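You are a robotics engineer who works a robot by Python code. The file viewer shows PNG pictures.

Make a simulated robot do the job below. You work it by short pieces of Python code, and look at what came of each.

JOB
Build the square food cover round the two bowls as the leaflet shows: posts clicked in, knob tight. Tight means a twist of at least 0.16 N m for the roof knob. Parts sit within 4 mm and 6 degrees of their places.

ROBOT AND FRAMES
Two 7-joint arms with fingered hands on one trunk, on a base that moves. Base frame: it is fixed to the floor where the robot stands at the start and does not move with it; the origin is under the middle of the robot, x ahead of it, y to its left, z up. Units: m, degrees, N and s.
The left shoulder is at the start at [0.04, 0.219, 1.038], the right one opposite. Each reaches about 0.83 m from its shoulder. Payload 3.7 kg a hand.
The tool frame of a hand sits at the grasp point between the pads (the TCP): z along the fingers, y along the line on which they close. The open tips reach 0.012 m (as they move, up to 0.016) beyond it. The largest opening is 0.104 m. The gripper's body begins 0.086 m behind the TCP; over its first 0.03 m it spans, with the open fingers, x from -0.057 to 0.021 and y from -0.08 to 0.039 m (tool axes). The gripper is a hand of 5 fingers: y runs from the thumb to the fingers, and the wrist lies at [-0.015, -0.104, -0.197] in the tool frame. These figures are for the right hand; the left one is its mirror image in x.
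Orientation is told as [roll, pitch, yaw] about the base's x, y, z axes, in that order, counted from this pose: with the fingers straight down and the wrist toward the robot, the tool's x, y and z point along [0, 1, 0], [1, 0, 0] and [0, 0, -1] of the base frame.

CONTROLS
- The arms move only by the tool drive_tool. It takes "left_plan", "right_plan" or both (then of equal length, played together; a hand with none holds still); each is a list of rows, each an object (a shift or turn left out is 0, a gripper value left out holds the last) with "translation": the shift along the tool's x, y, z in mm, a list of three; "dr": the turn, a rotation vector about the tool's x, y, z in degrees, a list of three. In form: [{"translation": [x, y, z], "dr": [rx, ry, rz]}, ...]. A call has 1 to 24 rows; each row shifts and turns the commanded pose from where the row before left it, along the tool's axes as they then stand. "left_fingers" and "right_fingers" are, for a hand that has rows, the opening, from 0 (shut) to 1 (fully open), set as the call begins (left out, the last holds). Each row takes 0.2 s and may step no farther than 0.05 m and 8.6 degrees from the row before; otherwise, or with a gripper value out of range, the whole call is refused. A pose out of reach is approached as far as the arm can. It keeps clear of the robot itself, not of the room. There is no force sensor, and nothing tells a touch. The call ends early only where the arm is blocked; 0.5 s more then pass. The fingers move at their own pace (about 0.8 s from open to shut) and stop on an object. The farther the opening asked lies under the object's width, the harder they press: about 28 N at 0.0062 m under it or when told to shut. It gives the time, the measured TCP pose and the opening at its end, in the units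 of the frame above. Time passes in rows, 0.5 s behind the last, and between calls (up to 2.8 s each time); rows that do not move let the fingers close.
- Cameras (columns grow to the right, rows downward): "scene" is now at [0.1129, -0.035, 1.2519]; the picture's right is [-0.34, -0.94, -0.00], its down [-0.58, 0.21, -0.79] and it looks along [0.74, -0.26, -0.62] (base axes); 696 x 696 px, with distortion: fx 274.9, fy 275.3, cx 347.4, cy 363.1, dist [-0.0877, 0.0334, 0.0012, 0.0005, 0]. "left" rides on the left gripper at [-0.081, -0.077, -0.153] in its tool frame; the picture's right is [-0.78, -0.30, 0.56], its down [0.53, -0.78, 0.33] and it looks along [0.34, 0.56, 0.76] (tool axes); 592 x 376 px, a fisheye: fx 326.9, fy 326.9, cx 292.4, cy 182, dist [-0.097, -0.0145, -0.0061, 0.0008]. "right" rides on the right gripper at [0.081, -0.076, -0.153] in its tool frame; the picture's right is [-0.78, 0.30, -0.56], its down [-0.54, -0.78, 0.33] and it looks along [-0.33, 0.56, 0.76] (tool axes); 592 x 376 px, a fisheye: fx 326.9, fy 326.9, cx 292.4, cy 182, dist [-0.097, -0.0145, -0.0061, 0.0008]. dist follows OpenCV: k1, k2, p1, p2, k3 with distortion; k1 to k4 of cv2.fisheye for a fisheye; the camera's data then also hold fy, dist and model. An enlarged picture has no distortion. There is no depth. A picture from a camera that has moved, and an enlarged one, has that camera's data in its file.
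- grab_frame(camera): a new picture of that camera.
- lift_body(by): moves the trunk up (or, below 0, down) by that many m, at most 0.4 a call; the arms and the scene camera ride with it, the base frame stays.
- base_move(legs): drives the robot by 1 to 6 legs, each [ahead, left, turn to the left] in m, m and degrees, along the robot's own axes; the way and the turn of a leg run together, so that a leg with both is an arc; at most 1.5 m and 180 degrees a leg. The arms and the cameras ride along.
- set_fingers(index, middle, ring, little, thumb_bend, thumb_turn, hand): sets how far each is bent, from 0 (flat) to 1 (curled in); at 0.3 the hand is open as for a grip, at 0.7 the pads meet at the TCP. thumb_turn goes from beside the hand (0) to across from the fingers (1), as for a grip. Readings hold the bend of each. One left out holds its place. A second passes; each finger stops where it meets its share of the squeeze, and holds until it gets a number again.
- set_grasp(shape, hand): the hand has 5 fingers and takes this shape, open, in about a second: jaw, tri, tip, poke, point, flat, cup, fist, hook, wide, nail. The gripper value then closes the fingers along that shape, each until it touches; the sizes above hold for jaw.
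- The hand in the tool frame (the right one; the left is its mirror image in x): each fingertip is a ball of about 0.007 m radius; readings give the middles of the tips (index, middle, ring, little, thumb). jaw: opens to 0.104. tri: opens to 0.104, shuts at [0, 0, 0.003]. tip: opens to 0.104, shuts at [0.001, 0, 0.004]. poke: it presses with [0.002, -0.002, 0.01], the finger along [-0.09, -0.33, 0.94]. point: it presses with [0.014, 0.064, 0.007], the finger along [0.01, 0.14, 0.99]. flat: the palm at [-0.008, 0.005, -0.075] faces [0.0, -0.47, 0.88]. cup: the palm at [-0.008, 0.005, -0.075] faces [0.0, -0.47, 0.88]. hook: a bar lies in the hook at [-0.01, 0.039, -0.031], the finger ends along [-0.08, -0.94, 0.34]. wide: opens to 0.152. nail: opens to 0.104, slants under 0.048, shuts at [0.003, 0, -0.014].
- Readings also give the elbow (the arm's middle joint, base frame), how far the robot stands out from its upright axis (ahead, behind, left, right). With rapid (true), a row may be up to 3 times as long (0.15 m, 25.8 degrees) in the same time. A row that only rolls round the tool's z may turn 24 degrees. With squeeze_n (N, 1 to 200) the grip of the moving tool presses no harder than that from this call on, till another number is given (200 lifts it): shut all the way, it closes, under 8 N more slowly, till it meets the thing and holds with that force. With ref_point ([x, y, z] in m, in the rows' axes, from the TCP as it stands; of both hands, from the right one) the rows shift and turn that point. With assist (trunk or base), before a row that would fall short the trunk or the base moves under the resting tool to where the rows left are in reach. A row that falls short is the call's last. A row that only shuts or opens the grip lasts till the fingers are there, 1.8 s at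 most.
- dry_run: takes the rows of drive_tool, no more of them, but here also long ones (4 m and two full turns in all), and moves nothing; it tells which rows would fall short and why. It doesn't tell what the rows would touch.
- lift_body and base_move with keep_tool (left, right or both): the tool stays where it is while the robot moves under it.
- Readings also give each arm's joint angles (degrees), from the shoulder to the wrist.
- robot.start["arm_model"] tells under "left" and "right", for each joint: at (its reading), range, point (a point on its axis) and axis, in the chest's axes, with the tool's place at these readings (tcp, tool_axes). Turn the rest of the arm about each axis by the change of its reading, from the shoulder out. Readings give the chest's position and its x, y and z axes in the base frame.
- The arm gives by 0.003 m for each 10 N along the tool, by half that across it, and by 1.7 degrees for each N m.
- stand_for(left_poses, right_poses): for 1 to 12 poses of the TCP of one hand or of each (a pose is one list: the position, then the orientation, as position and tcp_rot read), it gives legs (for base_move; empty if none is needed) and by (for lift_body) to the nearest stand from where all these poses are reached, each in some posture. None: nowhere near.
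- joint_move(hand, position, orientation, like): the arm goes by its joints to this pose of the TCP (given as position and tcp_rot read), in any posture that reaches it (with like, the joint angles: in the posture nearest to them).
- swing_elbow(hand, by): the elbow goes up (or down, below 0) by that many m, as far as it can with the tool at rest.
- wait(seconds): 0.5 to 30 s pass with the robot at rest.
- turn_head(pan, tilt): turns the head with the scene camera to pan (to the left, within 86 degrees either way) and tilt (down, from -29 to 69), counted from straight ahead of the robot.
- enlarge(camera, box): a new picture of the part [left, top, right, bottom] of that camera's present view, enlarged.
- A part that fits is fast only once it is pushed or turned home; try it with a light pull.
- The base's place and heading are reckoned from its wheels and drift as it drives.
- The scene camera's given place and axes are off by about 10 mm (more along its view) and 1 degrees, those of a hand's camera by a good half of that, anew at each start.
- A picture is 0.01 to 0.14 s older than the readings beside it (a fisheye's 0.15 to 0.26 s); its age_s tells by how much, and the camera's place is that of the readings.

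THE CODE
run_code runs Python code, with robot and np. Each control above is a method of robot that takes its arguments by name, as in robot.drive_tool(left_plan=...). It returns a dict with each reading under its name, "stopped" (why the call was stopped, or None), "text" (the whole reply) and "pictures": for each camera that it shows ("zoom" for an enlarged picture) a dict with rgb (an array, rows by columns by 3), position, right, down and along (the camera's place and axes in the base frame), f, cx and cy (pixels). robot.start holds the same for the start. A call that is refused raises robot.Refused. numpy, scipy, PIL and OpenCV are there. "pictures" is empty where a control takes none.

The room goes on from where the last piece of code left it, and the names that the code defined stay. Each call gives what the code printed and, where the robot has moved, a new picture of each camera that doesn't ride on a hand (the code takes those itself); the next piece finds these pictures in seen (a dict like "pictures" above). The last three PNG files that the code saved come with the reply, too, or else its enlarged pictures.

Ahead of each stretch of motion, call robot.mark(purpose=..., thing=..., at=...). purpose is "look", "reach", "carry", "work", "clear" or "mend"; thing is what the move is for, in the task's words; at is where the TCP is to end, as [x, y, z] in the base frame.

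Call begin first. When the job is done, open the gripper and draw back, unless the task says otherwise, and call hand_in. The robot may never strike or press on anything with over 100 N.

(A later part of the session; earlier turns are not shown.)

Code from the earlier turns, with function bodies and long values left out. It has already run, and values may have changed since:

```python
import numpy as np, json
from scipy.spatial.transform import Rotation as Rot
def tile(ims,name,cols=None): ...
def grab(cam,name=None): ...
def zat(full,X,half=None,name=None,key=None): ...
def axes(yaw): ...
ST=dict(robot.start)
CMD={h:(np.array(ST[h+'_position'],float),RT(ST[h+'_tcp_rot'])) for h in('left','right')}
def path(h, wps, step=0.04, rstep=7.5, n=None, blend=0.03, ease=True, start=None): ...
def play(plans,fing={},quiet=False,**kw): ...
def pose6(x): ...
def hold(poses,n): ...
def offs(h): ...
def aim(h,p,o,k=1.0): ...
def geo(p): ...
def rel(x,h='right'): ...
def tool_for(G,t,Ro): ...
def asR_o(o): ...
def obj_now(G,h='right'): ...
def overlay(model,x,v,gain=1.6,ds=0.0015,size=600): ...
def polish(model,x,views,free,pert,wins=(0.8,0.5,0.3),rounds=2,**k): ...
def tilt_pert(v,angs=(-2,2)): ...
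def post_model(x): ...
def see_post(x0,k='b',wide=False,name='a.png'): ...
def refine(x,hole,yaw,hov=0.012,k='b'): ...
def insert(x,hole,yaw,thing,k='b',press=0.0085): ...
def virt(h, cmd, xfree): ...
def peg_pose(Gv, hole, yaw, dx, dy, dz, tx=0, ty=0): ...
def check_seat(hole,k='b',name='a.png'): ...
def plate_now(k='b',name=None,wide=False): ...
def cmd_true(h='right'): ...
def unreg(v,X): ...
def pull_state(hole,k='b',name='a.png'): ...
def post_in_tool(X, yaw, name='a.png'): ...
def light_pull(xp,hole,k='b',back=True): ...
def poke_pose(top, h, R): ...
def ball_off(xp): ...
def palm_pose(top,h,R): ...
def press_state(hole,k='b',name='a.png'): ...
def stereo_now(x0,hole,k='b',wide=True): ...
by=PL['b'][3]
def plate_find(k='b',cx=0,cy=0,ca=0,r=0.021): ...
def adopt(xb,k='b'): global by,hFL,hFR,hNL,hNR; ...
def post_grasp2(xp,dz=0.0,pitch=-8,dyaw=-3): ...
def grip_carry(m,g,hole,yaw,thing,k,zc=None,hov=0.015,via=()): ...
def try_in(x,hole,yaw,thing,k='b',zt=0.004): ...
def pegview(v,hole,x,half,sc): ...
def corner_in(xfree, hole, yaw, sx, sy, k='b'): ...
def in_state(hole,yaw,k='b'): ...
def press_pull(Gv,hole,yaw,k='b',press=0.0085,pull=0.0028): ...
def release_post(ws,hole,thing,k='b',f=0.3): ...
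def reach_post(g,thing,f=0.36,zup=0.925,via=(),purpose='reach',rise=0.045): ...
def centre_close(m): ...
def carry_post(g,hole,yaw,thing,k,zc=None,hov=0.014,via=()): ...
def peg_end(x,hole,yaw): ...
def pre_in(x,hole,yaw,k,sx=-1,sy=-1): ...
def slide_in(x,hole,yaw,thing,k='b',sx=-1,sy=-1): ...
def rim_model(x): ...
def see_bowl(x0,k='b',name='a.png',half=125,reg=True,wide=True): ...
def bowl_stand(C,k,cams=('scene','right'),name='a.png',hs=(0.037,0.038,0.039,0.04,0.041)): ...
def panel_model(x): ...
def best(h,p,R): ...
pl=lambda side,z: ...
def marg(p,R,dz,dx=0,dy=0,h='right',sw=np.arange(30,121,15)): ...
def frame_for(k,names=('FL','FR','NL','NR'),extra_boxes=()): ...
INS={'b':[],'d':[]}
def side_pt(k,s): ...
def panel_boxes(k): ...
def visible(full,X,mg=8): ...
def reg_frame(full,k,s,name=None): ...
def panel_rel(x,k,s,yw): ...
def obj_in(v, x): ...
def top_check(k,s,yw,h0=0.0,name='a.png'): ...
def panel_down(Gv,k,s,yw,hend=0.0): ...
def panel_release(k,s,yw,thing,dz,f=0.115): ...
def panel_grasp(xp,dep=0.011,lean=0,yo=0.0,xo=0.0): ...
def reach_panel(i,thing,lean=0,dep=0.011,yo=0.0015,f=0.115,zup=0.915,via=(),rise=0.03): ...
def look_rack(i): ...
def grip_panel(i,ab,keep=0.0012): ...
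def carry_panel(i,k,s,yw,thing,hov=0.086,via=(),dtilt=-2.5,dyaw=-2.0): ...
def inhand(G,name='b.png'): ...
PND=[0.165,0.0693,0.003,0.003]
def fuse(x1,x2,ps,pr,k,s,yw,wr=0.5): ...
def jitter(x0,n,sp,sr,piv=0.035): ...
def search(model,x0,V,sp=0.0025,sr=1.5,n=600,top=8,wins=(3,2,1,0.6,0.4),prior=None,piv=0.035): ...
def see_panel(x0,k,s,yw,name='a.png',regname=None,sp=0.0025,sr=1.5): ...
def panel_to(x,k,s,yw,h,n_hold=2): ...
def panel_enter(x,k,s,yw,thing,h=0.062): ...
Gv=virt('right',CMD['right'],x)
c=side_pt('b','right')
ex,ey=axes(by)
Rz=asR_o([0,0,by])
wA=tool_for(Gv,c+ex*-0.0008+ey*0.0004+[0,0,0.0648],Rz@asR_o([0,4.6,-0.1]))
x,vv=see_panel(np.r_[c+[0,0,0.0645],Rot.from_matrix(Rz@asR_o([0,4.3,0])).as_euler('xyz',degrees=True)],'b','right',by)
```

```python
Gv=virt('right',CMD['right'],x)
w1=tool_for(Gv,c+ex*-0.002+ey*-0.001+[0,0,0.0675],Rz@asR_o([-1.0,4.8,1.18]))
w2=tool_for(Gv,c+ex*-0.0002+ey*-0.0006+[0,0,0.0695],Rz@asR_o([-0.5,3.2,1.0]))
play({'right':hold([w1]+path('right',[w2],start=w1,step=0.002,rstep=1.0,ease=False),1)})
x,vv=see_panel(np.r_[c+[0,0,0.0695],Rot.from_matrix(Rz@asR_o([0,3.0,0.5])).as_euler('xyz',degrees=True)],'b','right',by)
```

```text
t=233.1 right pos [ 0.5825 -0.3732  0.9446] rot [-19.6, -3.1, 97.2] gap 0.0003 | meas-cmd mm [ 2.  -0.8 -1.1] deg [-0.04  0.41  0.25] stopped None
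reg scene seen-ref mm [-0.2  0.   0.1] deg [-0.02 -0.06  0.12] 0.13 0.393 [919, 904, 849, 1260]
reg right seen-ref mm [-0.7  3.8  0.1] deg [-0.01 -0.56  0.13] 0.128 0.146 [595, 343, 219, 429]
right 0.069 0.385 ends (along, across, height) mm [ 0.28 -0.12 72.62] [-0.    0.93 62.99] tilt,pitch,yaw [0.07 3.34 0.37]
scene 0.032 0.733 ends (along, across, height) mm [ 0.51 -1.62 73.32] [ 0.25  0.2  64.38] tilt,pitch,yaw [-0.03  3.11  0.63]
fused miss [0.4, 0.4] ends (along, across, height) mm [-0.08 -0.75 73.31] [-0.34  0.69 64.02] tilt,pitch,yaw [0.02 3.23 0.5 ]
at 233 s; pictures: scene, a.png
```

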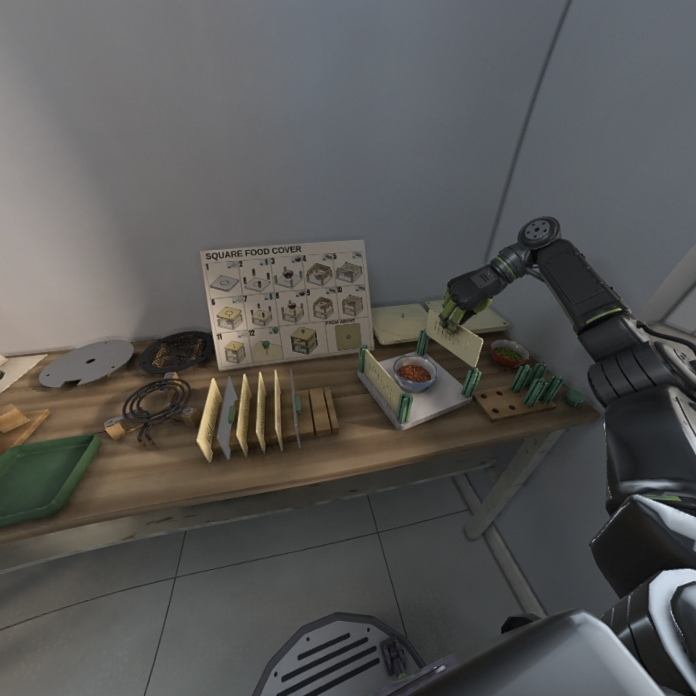

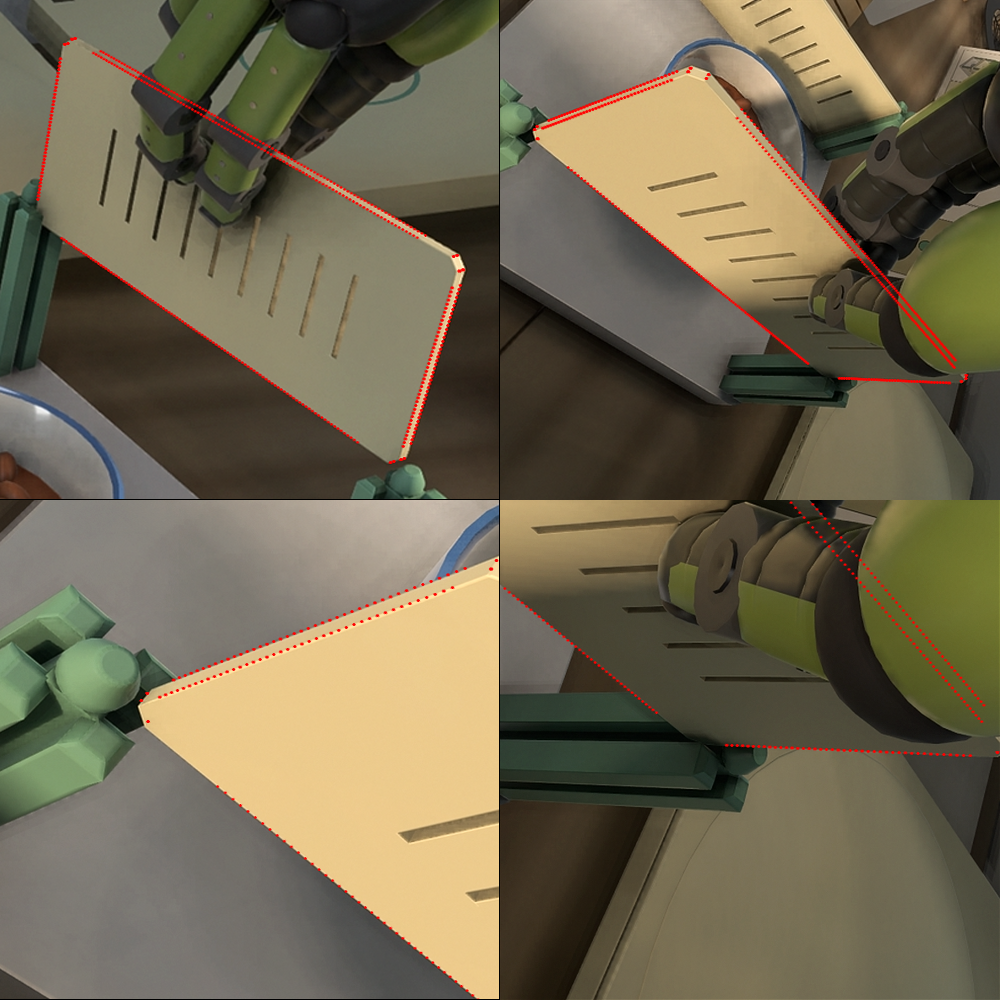

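```python
def level_in(x,k,s,yw,sg=1,hf=0.063,bias=0.0003):
    # sg: the end that is already in (+1 the panel's +x end); the other comes down by levelling
    Gv=virt('right',CMD['right'],x); c=side_pt(k,s); Rz=asR_o([0,0,yw]); ps=[]
    for hn in (0.0728,0.071,0.0692,0.0665,0.063):
        a=np.degrees((hn-hf)/PND[0])*sg; ps.append(tool_for(Gv,c+Rz@[sg*bias,0,(hn+hf)/2],Rz@asR_o([0,a,0])))
    o0=offs('right')[0].copy(); play({'right':ps}); print('give',((offs('right')[0]-o0)*1e3).round(1))
    return see_panel(np.r_[c+[0,0,0.063],0,0,yw],k,s,yw)
xm=x.copy(); xm[1]-=0.0003
x,vv=level_in(xm,'b','right',by)
```

```text
t=234.6 right pos [ 0.5797 -0.373   0.9406] rot [-22.8, -3.2, 96.7] gap 0.0003 | meas-cmd mm [ 1.9 -0.7  0.5] deg [0.11 0.46 0.07] stopped None
give [-0.1  0.2  1.6]
reg scene seen-ref mm [-0.4  0.4  0.5] deg [ 0.01 -0.03  0.21] 0.217 0.343 [781, 750, 850, 1254]
reg right seen-ref mm [-2.   3.5 -0.1] deg [-0.02  0.06  0.24] 0.116 0.123 [404, 296, 249, 405]
right 0.073 0.379 ends (along, across, height) mm [ 2.87  1.21 60.43] [ 2.74  0.39 66.84] tilt,pitch,yaw [ 0.46 -2.23 -0.29]
scene 0.029 0.614 ends (along, across, height) mm [ 2.62  0.59 60.68] [ 2.48 -0.48 67.38] tilt,pitch,yaw [ 0.22 -2.33 -0.37]
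fused miss [0.0, 0.0] ends (along, across, height) mm [ 2.51  0.96 60.77] [ 2.38  0.01 67.33] tilt,pitch,yaw [ 0.34 -2.28 -0.33]
at 235 s; pictures: scene, a.png
```

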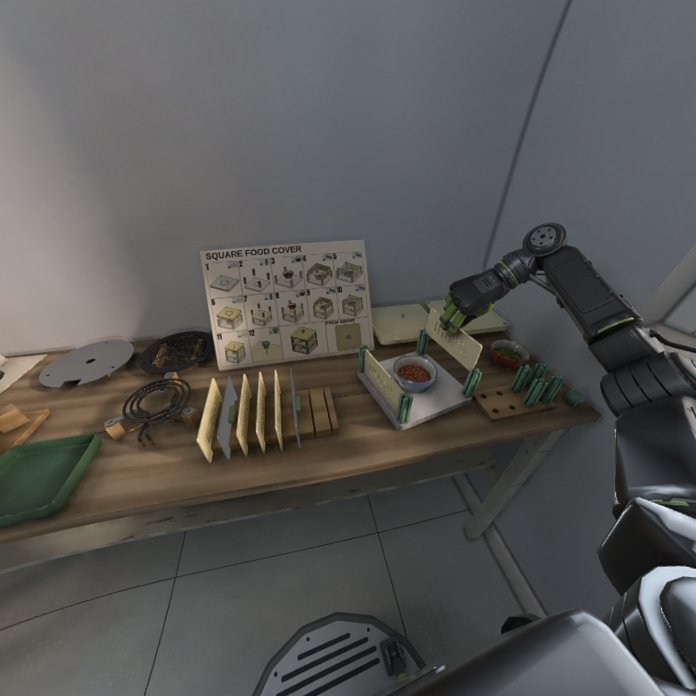

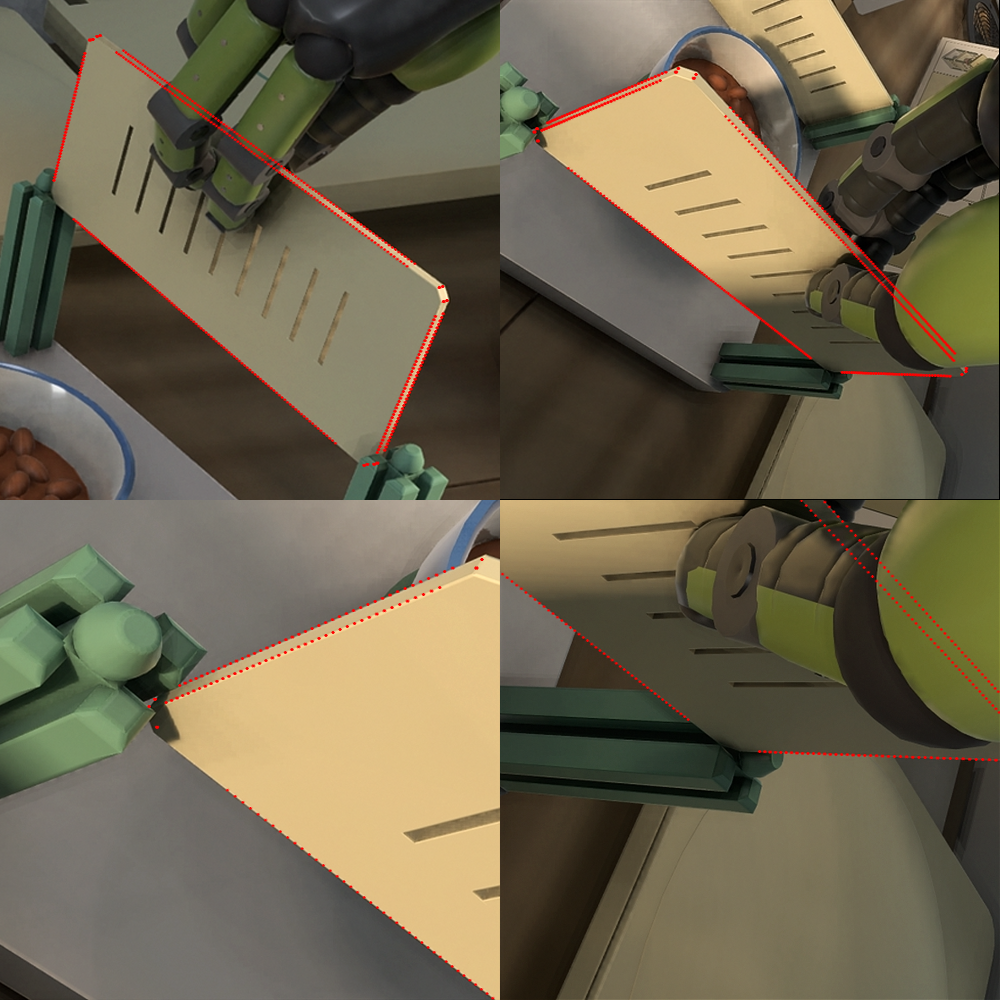

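```python
Gv=virt('right',CMD['right'],x)
ps=[tool_for(Gv,c+Rz@[a*1e-3,0.0003,h*1e-3],Rz@asR_o([0.2,p_,-0.2])) for a,h,p_ in ((1.0,63.8,-1.6),(-0.2,62.5,-0.8),(-0.3,60,-0.2),(0,56,0),(0,52,0))]
o0=offs('right')[0].copy(); play({'right':ps}); print('give',((offs('right')[0]-o0)*1e3).round(1))
x,vv=see_panel(np.r_[c+[0,0,0.052],0,0,by],'b','right',by)
```

```text
t=236.1 right pos [ 0.5792 -0.374   0.9276] rot [-21.2, -3.0, 96.7] gap 0.0003 | meas-cmd mm [ 1.6 -1.6 -0.5] deg [ 0.09 -0.23  0.03] stopped None
give [-0.3 -0.9 -1. ]
reg scene seen-ref mm [-0.3  0.1  0.1] deg [-0.   -0.09  0.13] 0.142 0.39 [923, 893, 850, 1256]
reg right seen-ref mm [-3.   3.9 -0.3] deg [-0.    0.03  0.2 ] 0.125 0.112 [318, 261, 226, 389]
right 0.071 0.347 ends (along, across, height) mm [ 1.43  1.56 50.08] [ 1.4  -1.   52.18] tilt,pitch,yaw [ 0.8  -0.73 -0.89]
scene 0.028 0.657 ends (along, across, height) mm [ 1.46  0.39 50.43] [ 1.45 -1.33 51.76] tilt,pitch,yaw [ 0.45 -0.46 -0.59]
fused miss [0.0, 0.0] ends (along, across, height) mm [ 1.2   1.15 50.48] [ 1.18 -0.98 52.2 ] tilt,pitch,yaw [ 0.62 -0.6  -0.74]
at 236 s; pictures: scene, a.png
```

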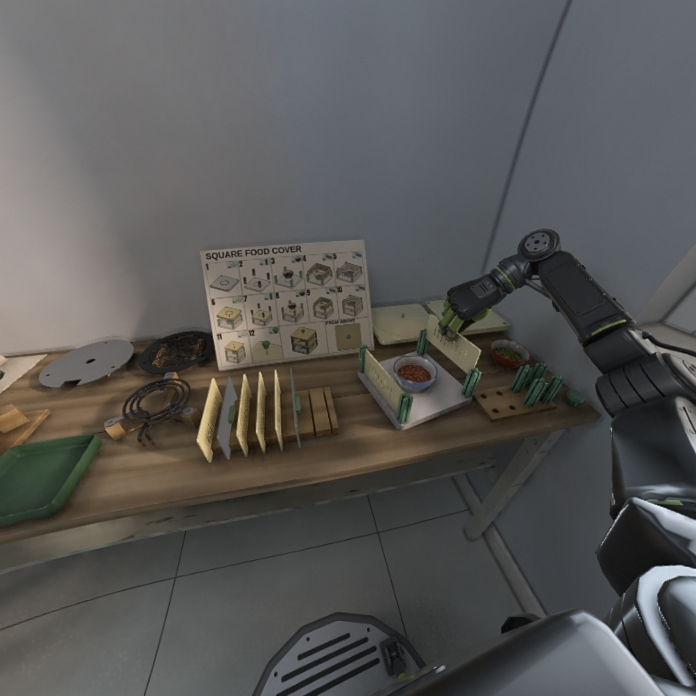

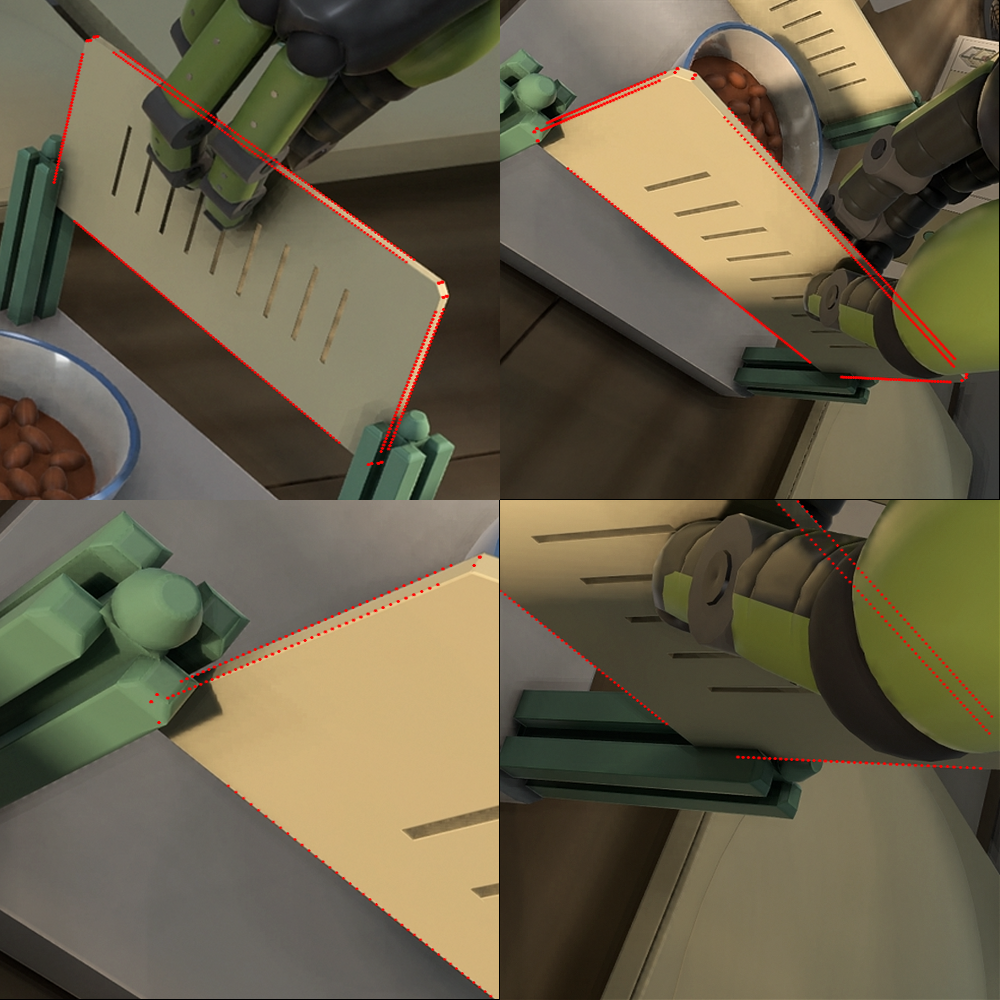

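```python
def finish_panel(x,k,s,yw,thing):
    c=side_pt(k,s); xm=x.copy(); xm[:2]=c[:2]+0.7*(x[:2]-c[:2]); xm[3:5]*=0.7; xm[5]=yw+0.7*(x[5]-yw)
    Gv=virt('right',CMD['right'],xm); o0=offs('right')[0].copy()
    play({'right':path('right',[tool_for(Gv,c+[0,0,-0.0005],[0,0,yw])],step=0.009)},{'right':0.0},squeeze_n=5); g=offs('right')[0]-o0; print('give',(g*1e3).round(1))
    y=top_check(k,s,yw,name='b.png'); h=y[2]-c[2]
    if h<0.0035 and g[2]<0.004:
        if h>0.0012: c0,S0_=CMD['right']; play({'right':[(c0+[0,0,-h],S0_)]},quiet=True)
        c1,S0_=CMD['right']; robot.mark(purpose='clear',thing=thing,at=[float(v) for v in c1+[0,0,0.04]])
        play({'right':[(c1,S0_)]*2},{'right':0.115}); t=ST['right_fingertips']; print(t[0],t[1],t[4]); INS[k].append(s); y=top_check(k,s,yw)
    return y
y=finish_panel(x,'b','right',by,'second panel')
```

```text
t=237.9 right pos [ 0.5789 -0.3732  0.8768] rot [-20.2, -2.8, 97.0] gap 0.0003 | meas-cmd mm [ 1.8 -1.1  0.5] deg [ 0.25  0.37 -0.14] stopped None
give [0.2 0.5 1.1]
reg scene seen-ref mm [ 0.1 -0.1 -0.3] deg [ 0.02 -0.06  0.12] 0.166 0.38 [828, 808, 869, 1156]
0.154 0.443 ends (along, across, height) mm [0.42 0.62 0.67] [0.42 0.09 0.23] tilt,pitch,yaw [ 0.09  0.15 -0.18]
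t=239.3 right pos [ 0.5788 -0.3733  0.8771] rot [-20.2, -2.8, 97.0] gap 0.0109 | meas-cmd mm [ 1.7 -1.2  0.8] deg [ 0.25  0.37 -0.14] stopped None
[0.0077, 0.0131, 0.0037] [-0.0079, 0.0133, 0.0029] [0.0, -0.0141, 0.0033]
reg scene seen-ref mm [ 0.1 -0.1 -0.3] deg [ 0.01 -0.07  0.13] 0.16 0.395 [804, 785, 869, 1143]
0.115 0.419 ends (along, across, height) mm [0.41 0.46 0.52] [ 0.41  0.14 -0.12] tilt,pitch,yaw [-0.04  0.22 -0.11]
at 239 s; pictures: scene, b.png, a.png
```

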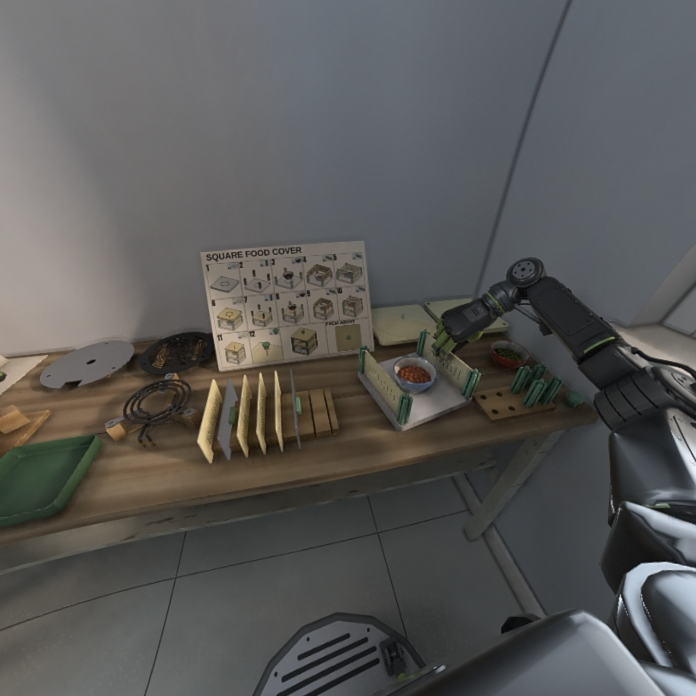

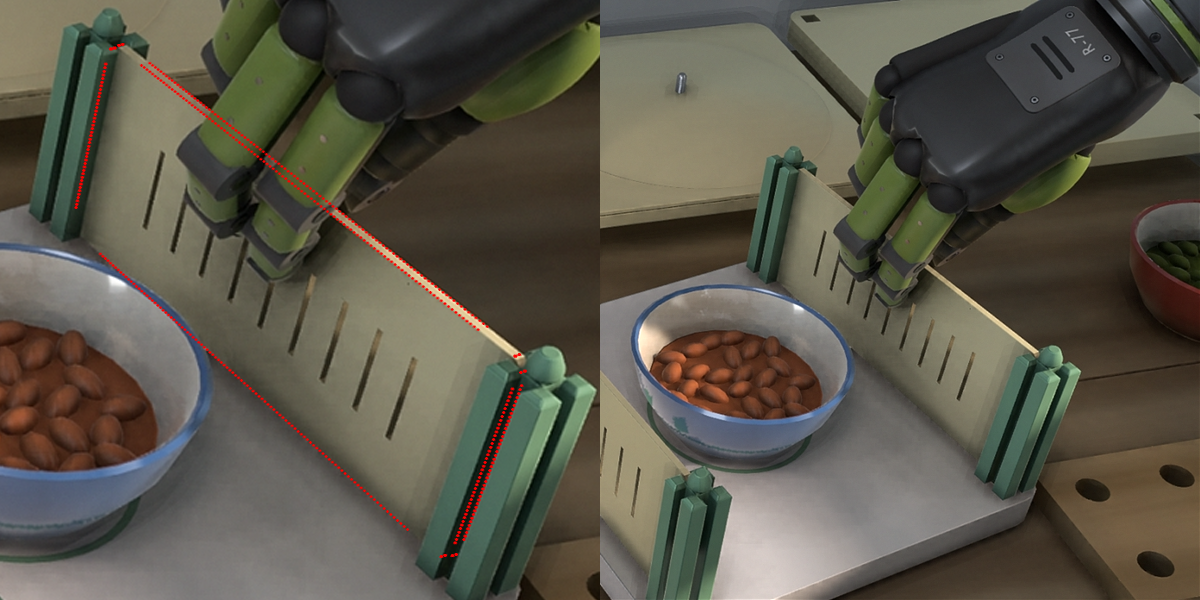

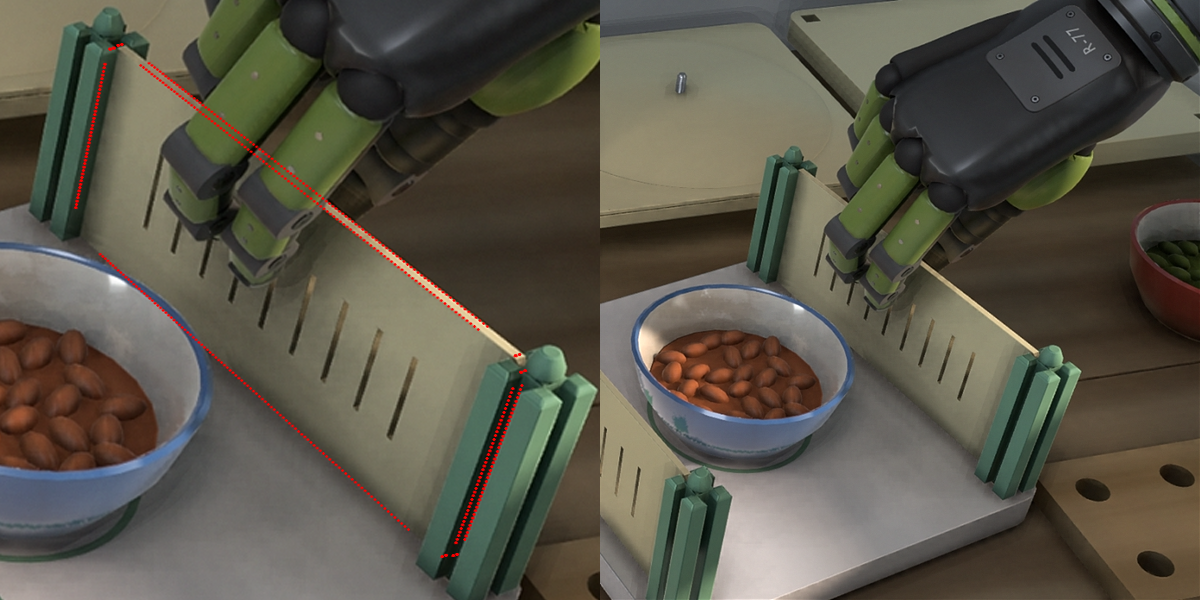

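```python
ab=reach_panel(4,'third panel',lean=0,dep=0.011,yo=0.0,zup=0.925,rise=0.045); xb=plate_now()
```

```text
t=243.2 right pos [0.5648 0.0216 0.892 ] rot [0.1, 0.1, 84.2] gap 0.0109 | meas-cmd mm [-0.1 -1.7  0.9] deg [-0.09  0.11  0.3 ] stopped None
hand-scene [-6.3  7.7 -1.4] -5.5 0.233 0.408
panel to the finger side by: hand cam 4.3 readings 1.9 tips [0.0077, 0.0131, 0.0037] [-0.0079, 0.0133, 0.0029] [0.0, -0.0141, 0.0033]
plate moved [-0.   0.2] 0.03 0.107 0.425
at 243 s; pictures: scene, a.png
```

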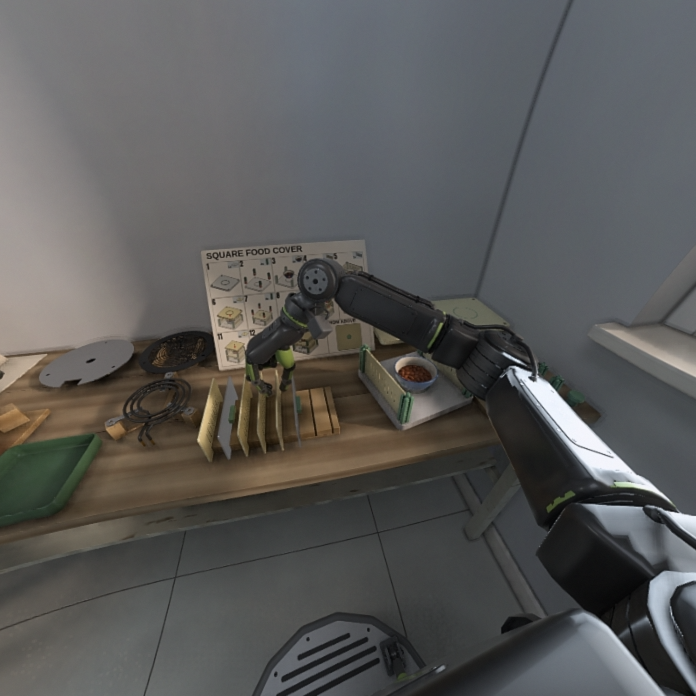

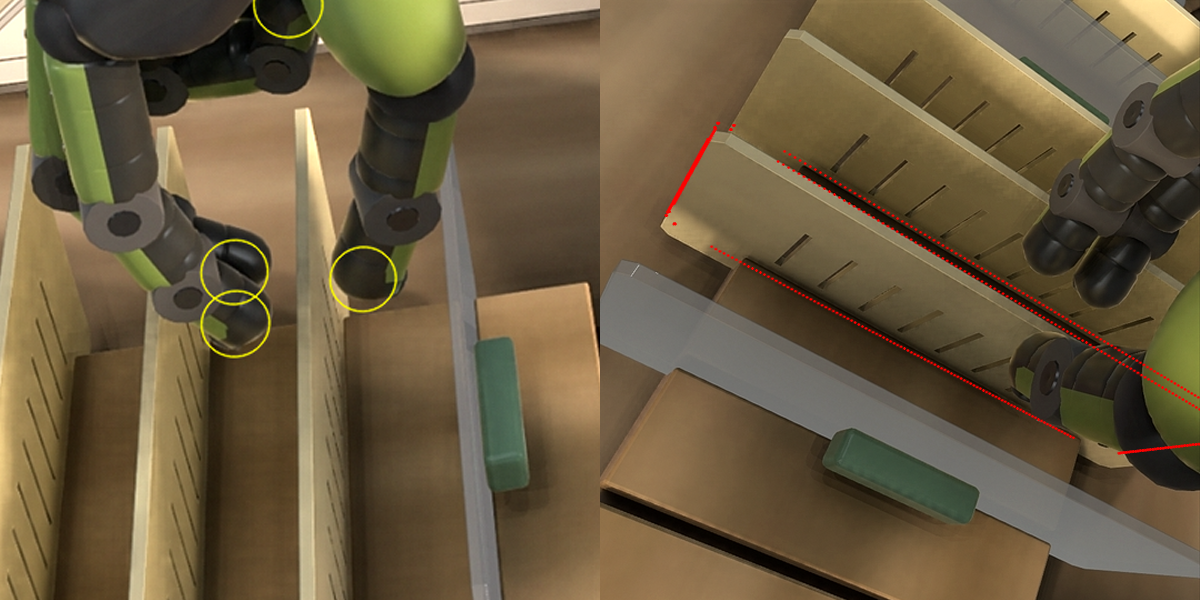

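```python
if grip_panel(4,(2.0,2.0),keep=0.0):
    G=carry_panel(4,'b','back',by-90,'third panel',dtilt=-2.0,dyaw=-2.5)
    if G is not None: x,vv=see_panel(np.r_[side_pt('b','back')+[0,0,0.086],0,0,by-90],'b','back',by-90,regname='c.png',sp=0.003,sr=2.0)
```

```text
give [ 0.6 -1.5  1.8]
t=245.6 right pos [0.566  0.0248 0.8669] rot [0.2, 0.1, 84.2] gap 0.0006 | meas-cmd mm [ 0.9 -0.4  1.8] deg [-0.08  0.21  0.3 ] stopped None
[0.0079, 0.0069, 0.0041] [-0.0075, 0.0068, 0.0041] [0.0002, -0.0058, 0.0016]
every row is in reach
right fingertips at the last pose, as now bent (base frame): [[0.661, -0.269, 0.878], [0.663, -0.285, 0.878], [0.649, -0.305, 0.941], [0.651, -0.316, 0.947], [0.649, -0.279, 0.88]]
t=250.6 right pos [ 0.6554 -0.2787  0.9665] rot [0.1, -1.8, 9.0] gap 0.0007 | meas-cmd mm [ 2.  -1.5 -2. ] deg [-0.02  0.1   0.08] stopped None
[92.6, 52.7, -69.5, 80.5, 75.8, -75.5, 17.7] [0.3005, -0.4221, 1.048]
reg scene seen-ref mm [ 0.1 -0.1 -0.3] deg [ 0.02 -0.1   0.12] 0.153 0.384 [839, 788, 1135, 802]
reg right seen-ref mm [ 0.5  2.1 -0.5] deg [ 0.   -0.05  0.16] 0.128 0.144 [374, 319]
right 0.129 0.411 ends (along, across, height) mm [-2.14 -4.76 88.9 ] [-2.44  5.09 87.09] tilt,pitch,yaw [-2.02  0.63  3.42]
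scene 0.159 0.538 ends (along, across, height) mm [-1.42 -2.74 88.5 ] [-1.69  6.6  87.24] tilt,pitch,yaw [-1.91  0.44  3.24]
fused miss [0.2, 0.2] ends (along, across, height) mm [-2.62 -4.98 89.72] [-2.9   4.61 88.18] tilt,pitch,yaw [-1.96  0.53  3.33]
at 251 s; pictures: scene, c.png, a.png
```

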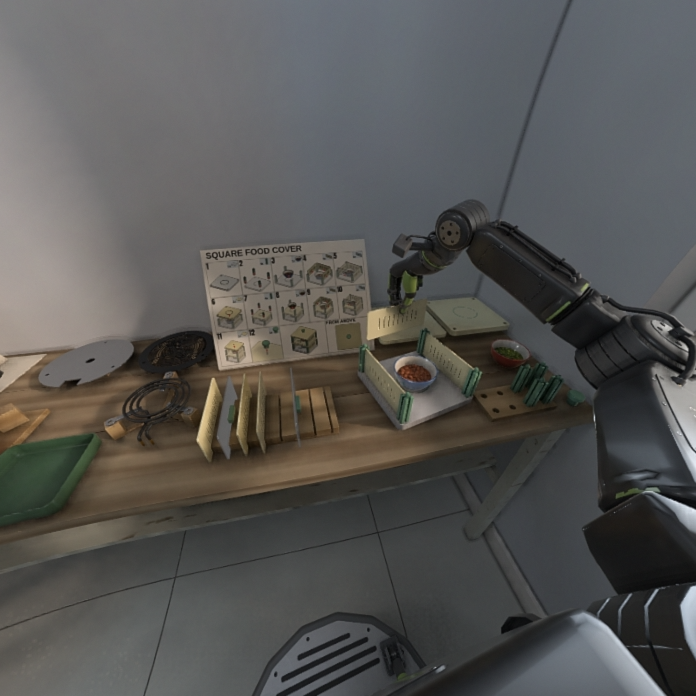

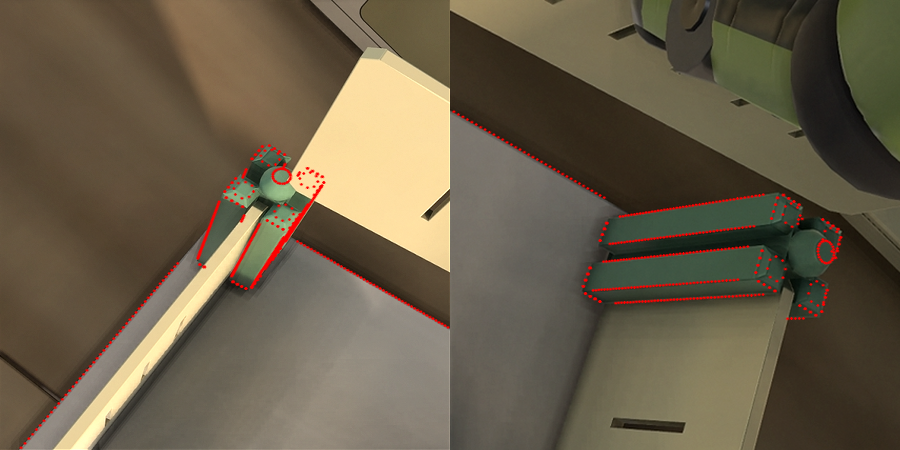

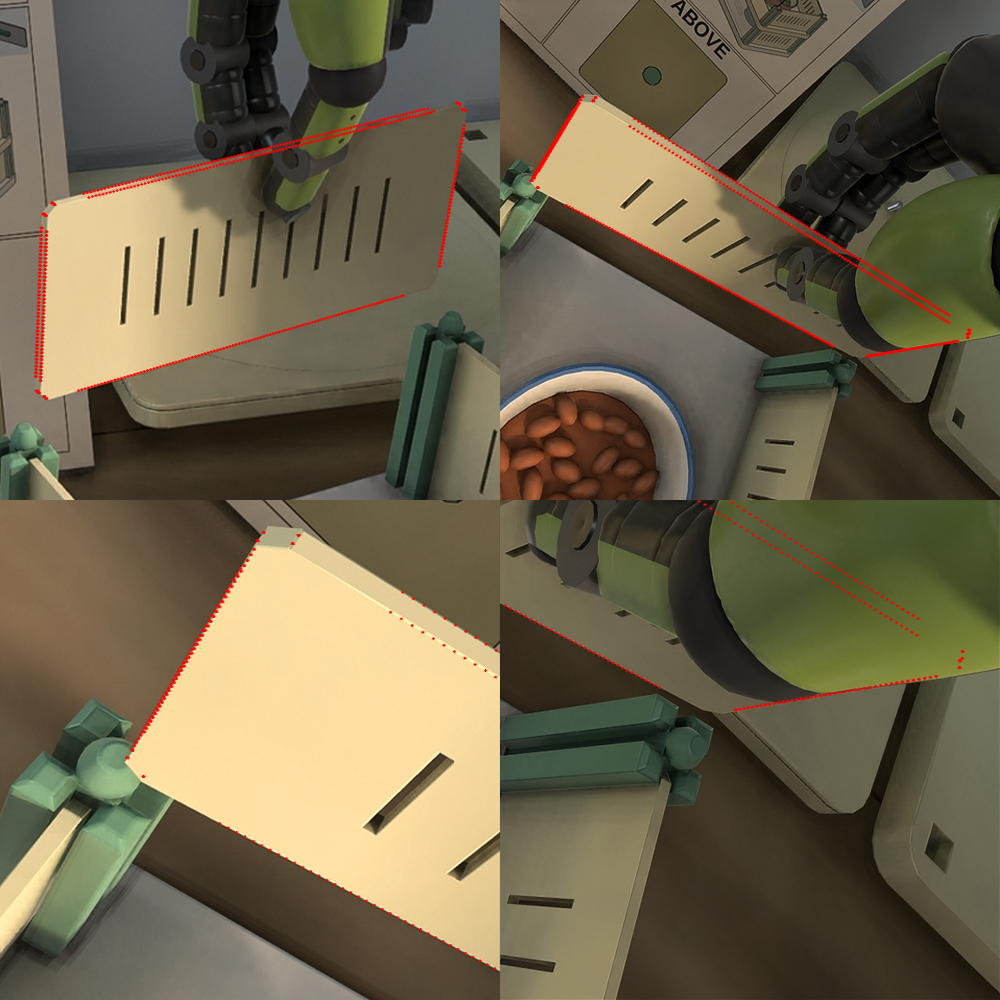

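```python
x,vv=panel_to(x,'b','back',by-90,0.0755)
```

```text
t=252.3 right pos [ 0.6542 -0.2811  0.9557] rot [-0.4, -3.3, 5.9] gap 0.0 | meas-cmd mm [ 2.5 -1.6  0.8] deg [-0.04  0.57  0.3 ] stopped None
reg scene seen-ref mm [ 0.1 -0.1 -0.3] deg [ 0.02 -0.1   0.12] 0.153 0.387 [845, 793, 1133, 802]
reg right seen-ref mm [-0.   1.9 -0. ] deg [0.31 0.01 0.23] 0.191 0.142 [356, 280]
right 0.13 0.424 ends (along, across, height) mm [-1.03 -0.65 75.67] [-1.03  0.21 75.76] tilt,pitch,yaw [-0.22 -0.03  0.3 ]
scene 0.124 0.569 ends (along, across, height) mm [-0.4   0.76 75.52] [-0.41  0.13 77.14] tilt,pitch,yaw [ 0.04 -0.56 -0.22]
fused miss [0.0, 0.0] ends (along, across, height) mm [-1.39 -0.81 76.43] [-1.39 -0.69 77.29] tilt,pitch,yaw [-0.09 -0.3   0.04]
at 252 s; pictures: scene, a.png
```

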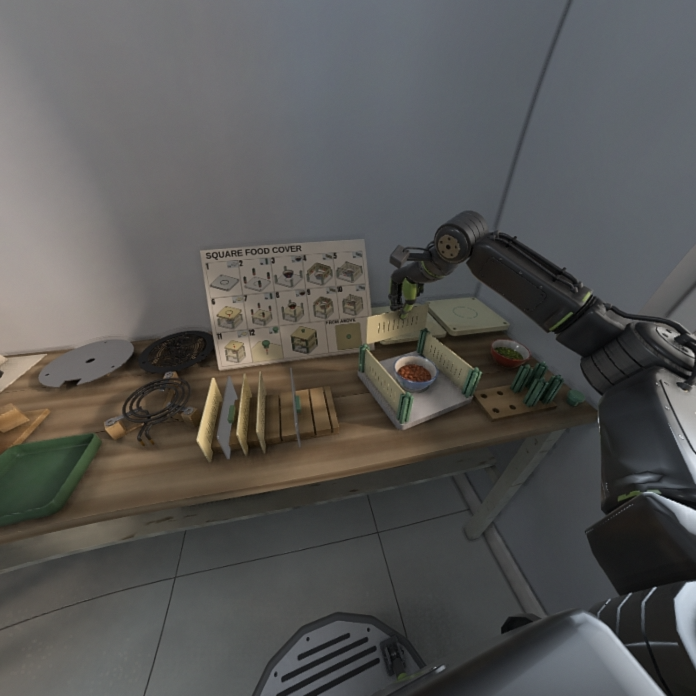

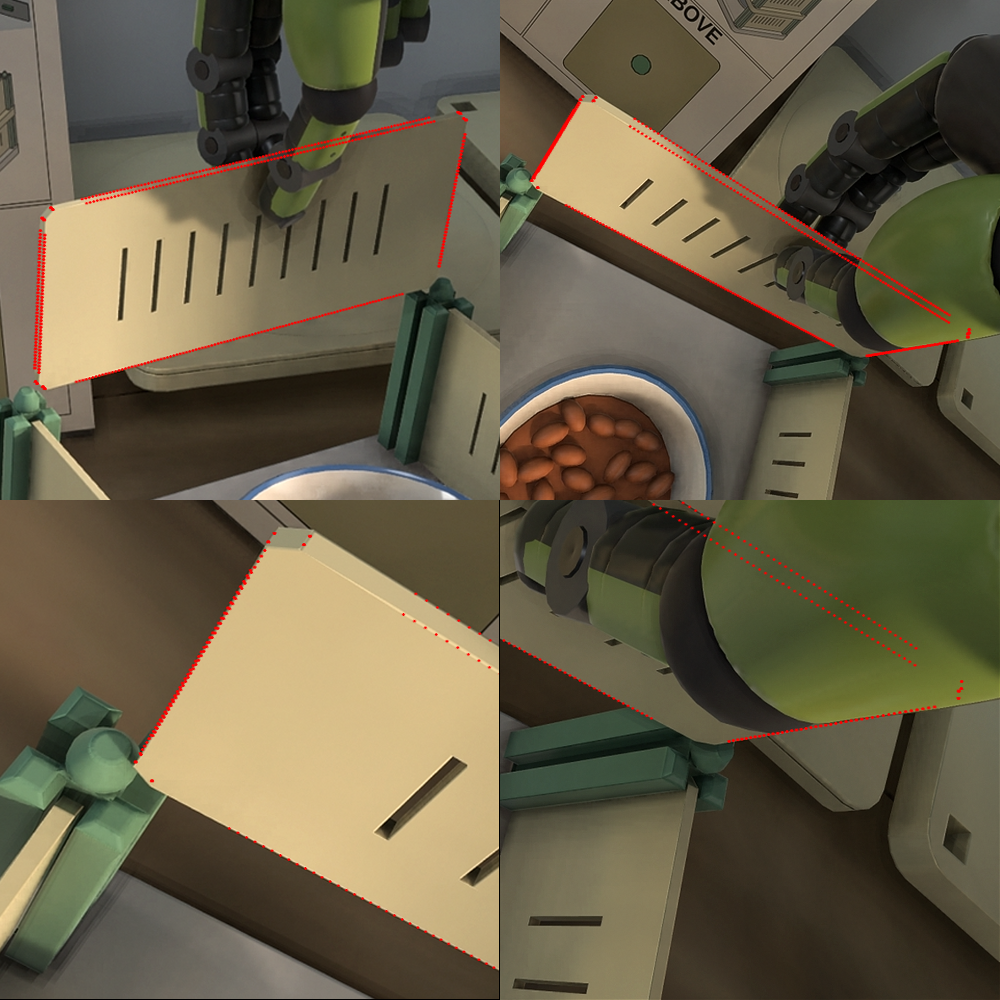

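```python
def panel_enter(x,k,s,yw,thing,h=0.064,see=True):
    G=rel(x); c=side_pt(k,s); Rz=asR_o([0,0,yw]); robot.mark(purpose='work',thing=thing,at=[float(v) for v in tool_for(G,c,Rz)[0]])
    def ends():
        Ro,t=pose6(obj_now(G)); return np.array([Rz.T@(t+Ro@[e*PND[0]/2,0,0]-c)-[e*PND[0]/2,0,0] for e in(-1,1)])*1e3
    for i in range(3):
        w=aim('right',*tool_for(G,c+[0,0,0.0735-0.0007*i],Rz)); play({'right':[w]},quiet=True); e=ends(); print('by readings',e.round(1).tolist())
        if np.abs(e[:,1]).max()<0.7 and abs(e[0,0])<0.9: break
    Gv=virt('right',CMD['right'],obj_now(G)); o0=offs('right')[0].copy()
    play({'right':[tool_for(Gv,c+[0,0,z],Rz) for z in (0.0705,0.068,h)]}); print('give',((offs('right')[0]-o0)*1e3).round(1))
    return see_panel(np.r_[c+[0,0,h+0.001],0,0,yw],k,s,yw)
xm=x.copy(); xm[:3]=(x[:3]*2+vv[0][:3])/3
x,vv=panel_enter(xm,'b','back',by-90,'third panel')
```

```text
by readings [[0.6, -0.4, 72.7], [0.6, -0.2, 72.5]]
t=253.7 right pos [ 0.6543 -0.2821  0.9431] rot [-0.1, -3.5, 5.8] gap 0.0 | meas-cmd mm [ 1.6 -1.8 -0.2] deg [0.08 0.35 0.32] stopped None
give [-0.5  0.5 -0.1]
reg scene seen-ref mm [ 0.1  0.  -0.2] deg [ 0.02 -0.09  0.13] 0.156 0.372 [805, 767, 1119, 779]
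reg right seen-ref mm [-1.1  3.6 -4. ] deg [-0.04  0.03  0.19] 0.157 0.129 [359, 260]
right 0.157 0.396 ends (along, across, height) mm [-0.48  1.41 64.29] [-0.48  1.34 63.83] tilt,pitch,yaw [-0.62  0.16 -0.02]
scene 0.128 0.54 ends (along, across, height) mm [-0.18  1.32 62.72] [-0.19  0.99 63.49] tilt,pitch,yaw [-0.14 -0.27 -0.12]
fused miss [0.1, 0.1] ends (along, across, height) mm [ 0.24  2.18 62.66] [ 0.24  1.99 62.82] tilt,pitch,yaw [-0.38 -0.06 -0.07]
at 254 s; pictures: scene, a.png
```

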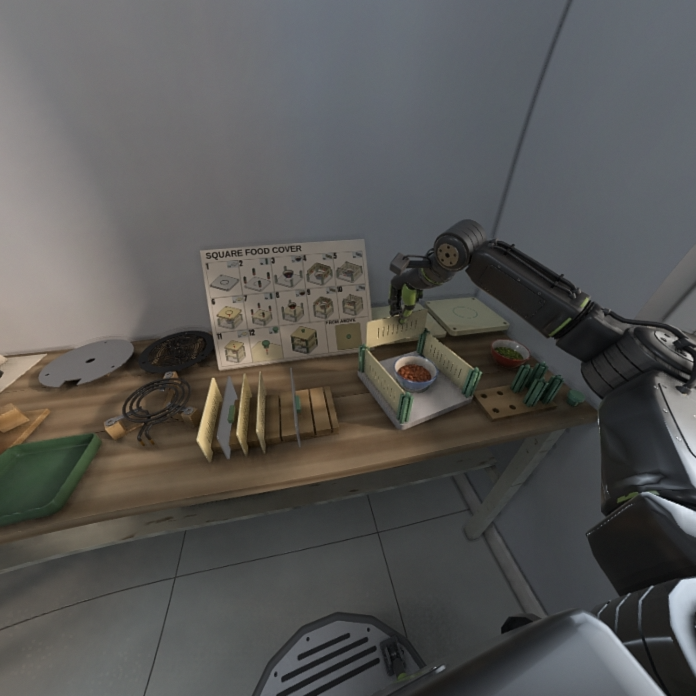

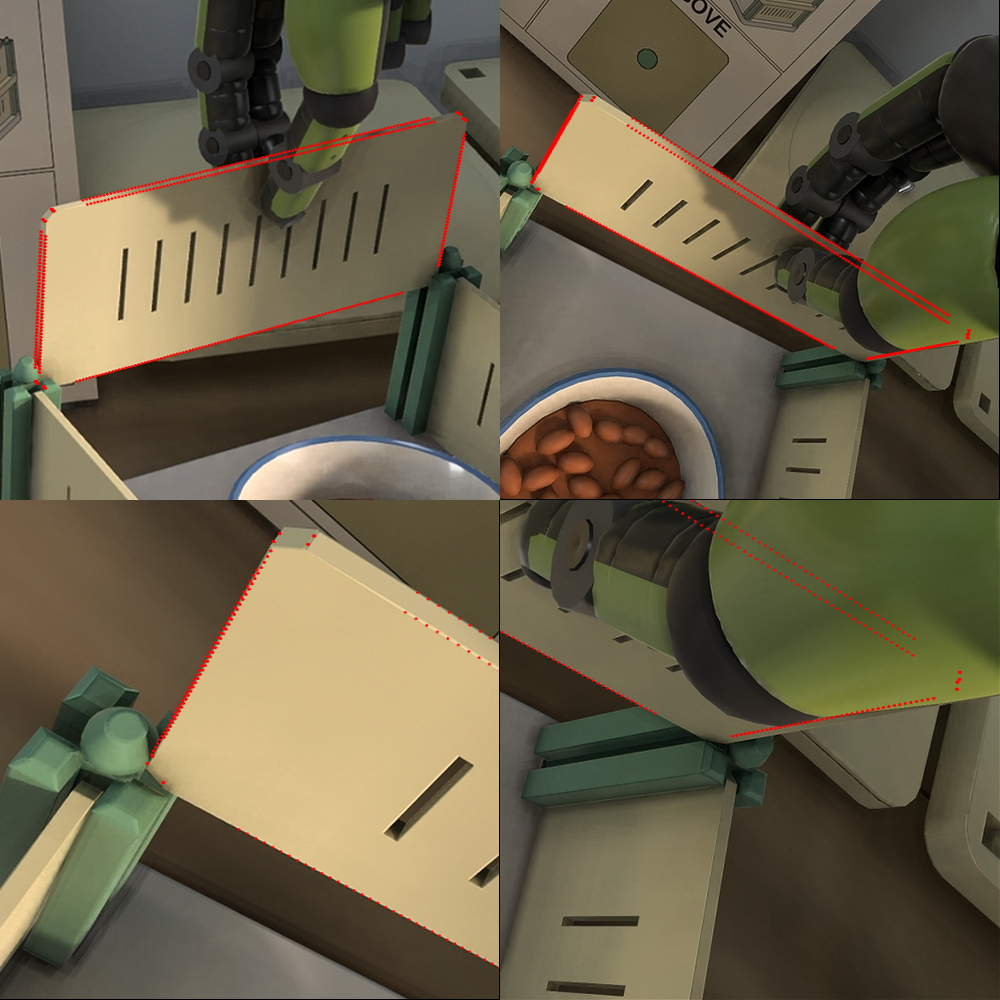

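```python
def clampx(x,k,s,yw):
    c=side_pt(k,s); Rz=asR_o([0,0,yw]); d=Rz.T@(x[:3]-c); d[0]=np.clip(d[0],-.0012,.0012); d[1]=np.clip(d[1],-.0006,.0006); y=x.copy(); y[:3]=c+Rz@d; return y
def finish_panel(x,k,s,yw,thing):
    c=side_pt(k,s); xm=clampx(x,k,s,yw); Rz=asR_o([0,0,yw]); rv=Rot.from_matrix(Rz.T@pose6(x)[0]).as_rotvec(); xm[3:6]=Rot.from_matrix(Rz@Rot.from_rotvec(0.7*rv).as_matrix()).as_euler('xyz',degrees=True)
    Gv=virt('right',CMD['right'],xm); o0=offs('right')[0].copy()
    play({'right':path('right',[tool_for(Gv,c+[0,0,-0.0005],[0,0,yw])],step=0.009)},{'right':0.0},squeeze_n=5); g=offs('right')[0]-o0; print('give',(g*1e3).round(1))
    y=top_check(k,s,yw,name='b.png'); h=y[2]-c[2]
    if h<0.0035 and g[2]<0.004:
        if h>0.0012: c0,S0_=CMD['right']; play({'right':[(c0+[0,0,-h],S0_)]},quiet=True)
        c1,S0_=CMD['right']; robot.mark(purpose='clear',thing=thing,at=[float(v) for v in c1+[0,0,0.04]])
        play({'right':[(c1,S0_)]*2},{'right':0.115}); t=ST['right_fingertips']; print(t[0],t[1],t[4]); INS[k].append(s); y=top_check(k,s,yw)
    return y
y=finish_panel(x,'b','back',by-90,'third panel')
```

```text
t=256.0 right pos [ 0.6531 -0.2823  0.8793] rot [0.0, -3.5, 5.9] gap 0.001 | meas-cmd mm [ 1.3 -2.1 -0.8] deg [0.11 0.62 0.38] stopped None
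give [-0.3 -0.3 -0.5]
reg scene seen-ref mm [-0.1  0.3  0.1] deg [ 0.12 -0.08  0.2 ] 0.198 0.338 [743, 674, 1069, 741]
0.322 0.516 ends (along, across, height) mm [-0.04 -0.05  3.24] [-0.04  0.18  3.31] tilt,pitch,yaw [ 0.01 -0.02  0.08]
t=258.0 right pos [ 0.6531 -0.2815  0.8762] rot [-0.2, -3.9, 5.8] gap 0.0118 | meas-cmd mm [ 1.3 -1.3 -0.6] deg [-0.04  0.2   0.26] stopped None
[0.009, 0.0121, 0.0039] [-0.0084, 0.0129, 0.0038] [-0.0002, -0.0137, 0.0034]
reg scene seen-ref mm [-0.1  0.2  0.1] deg [ 0.12 -0.1   0.19] 0.194 0.344 [691, 641, 1029, 718]
0.243 0.574 ends (along, across, height) mm [ 0.    0.08 -0.71] [ 0.   -0.17 -0.63] tilt,pitch,yaw [ 0.02 -0.03 -0.09]
at 258 s; pictures: scene, b.png, a.png
```

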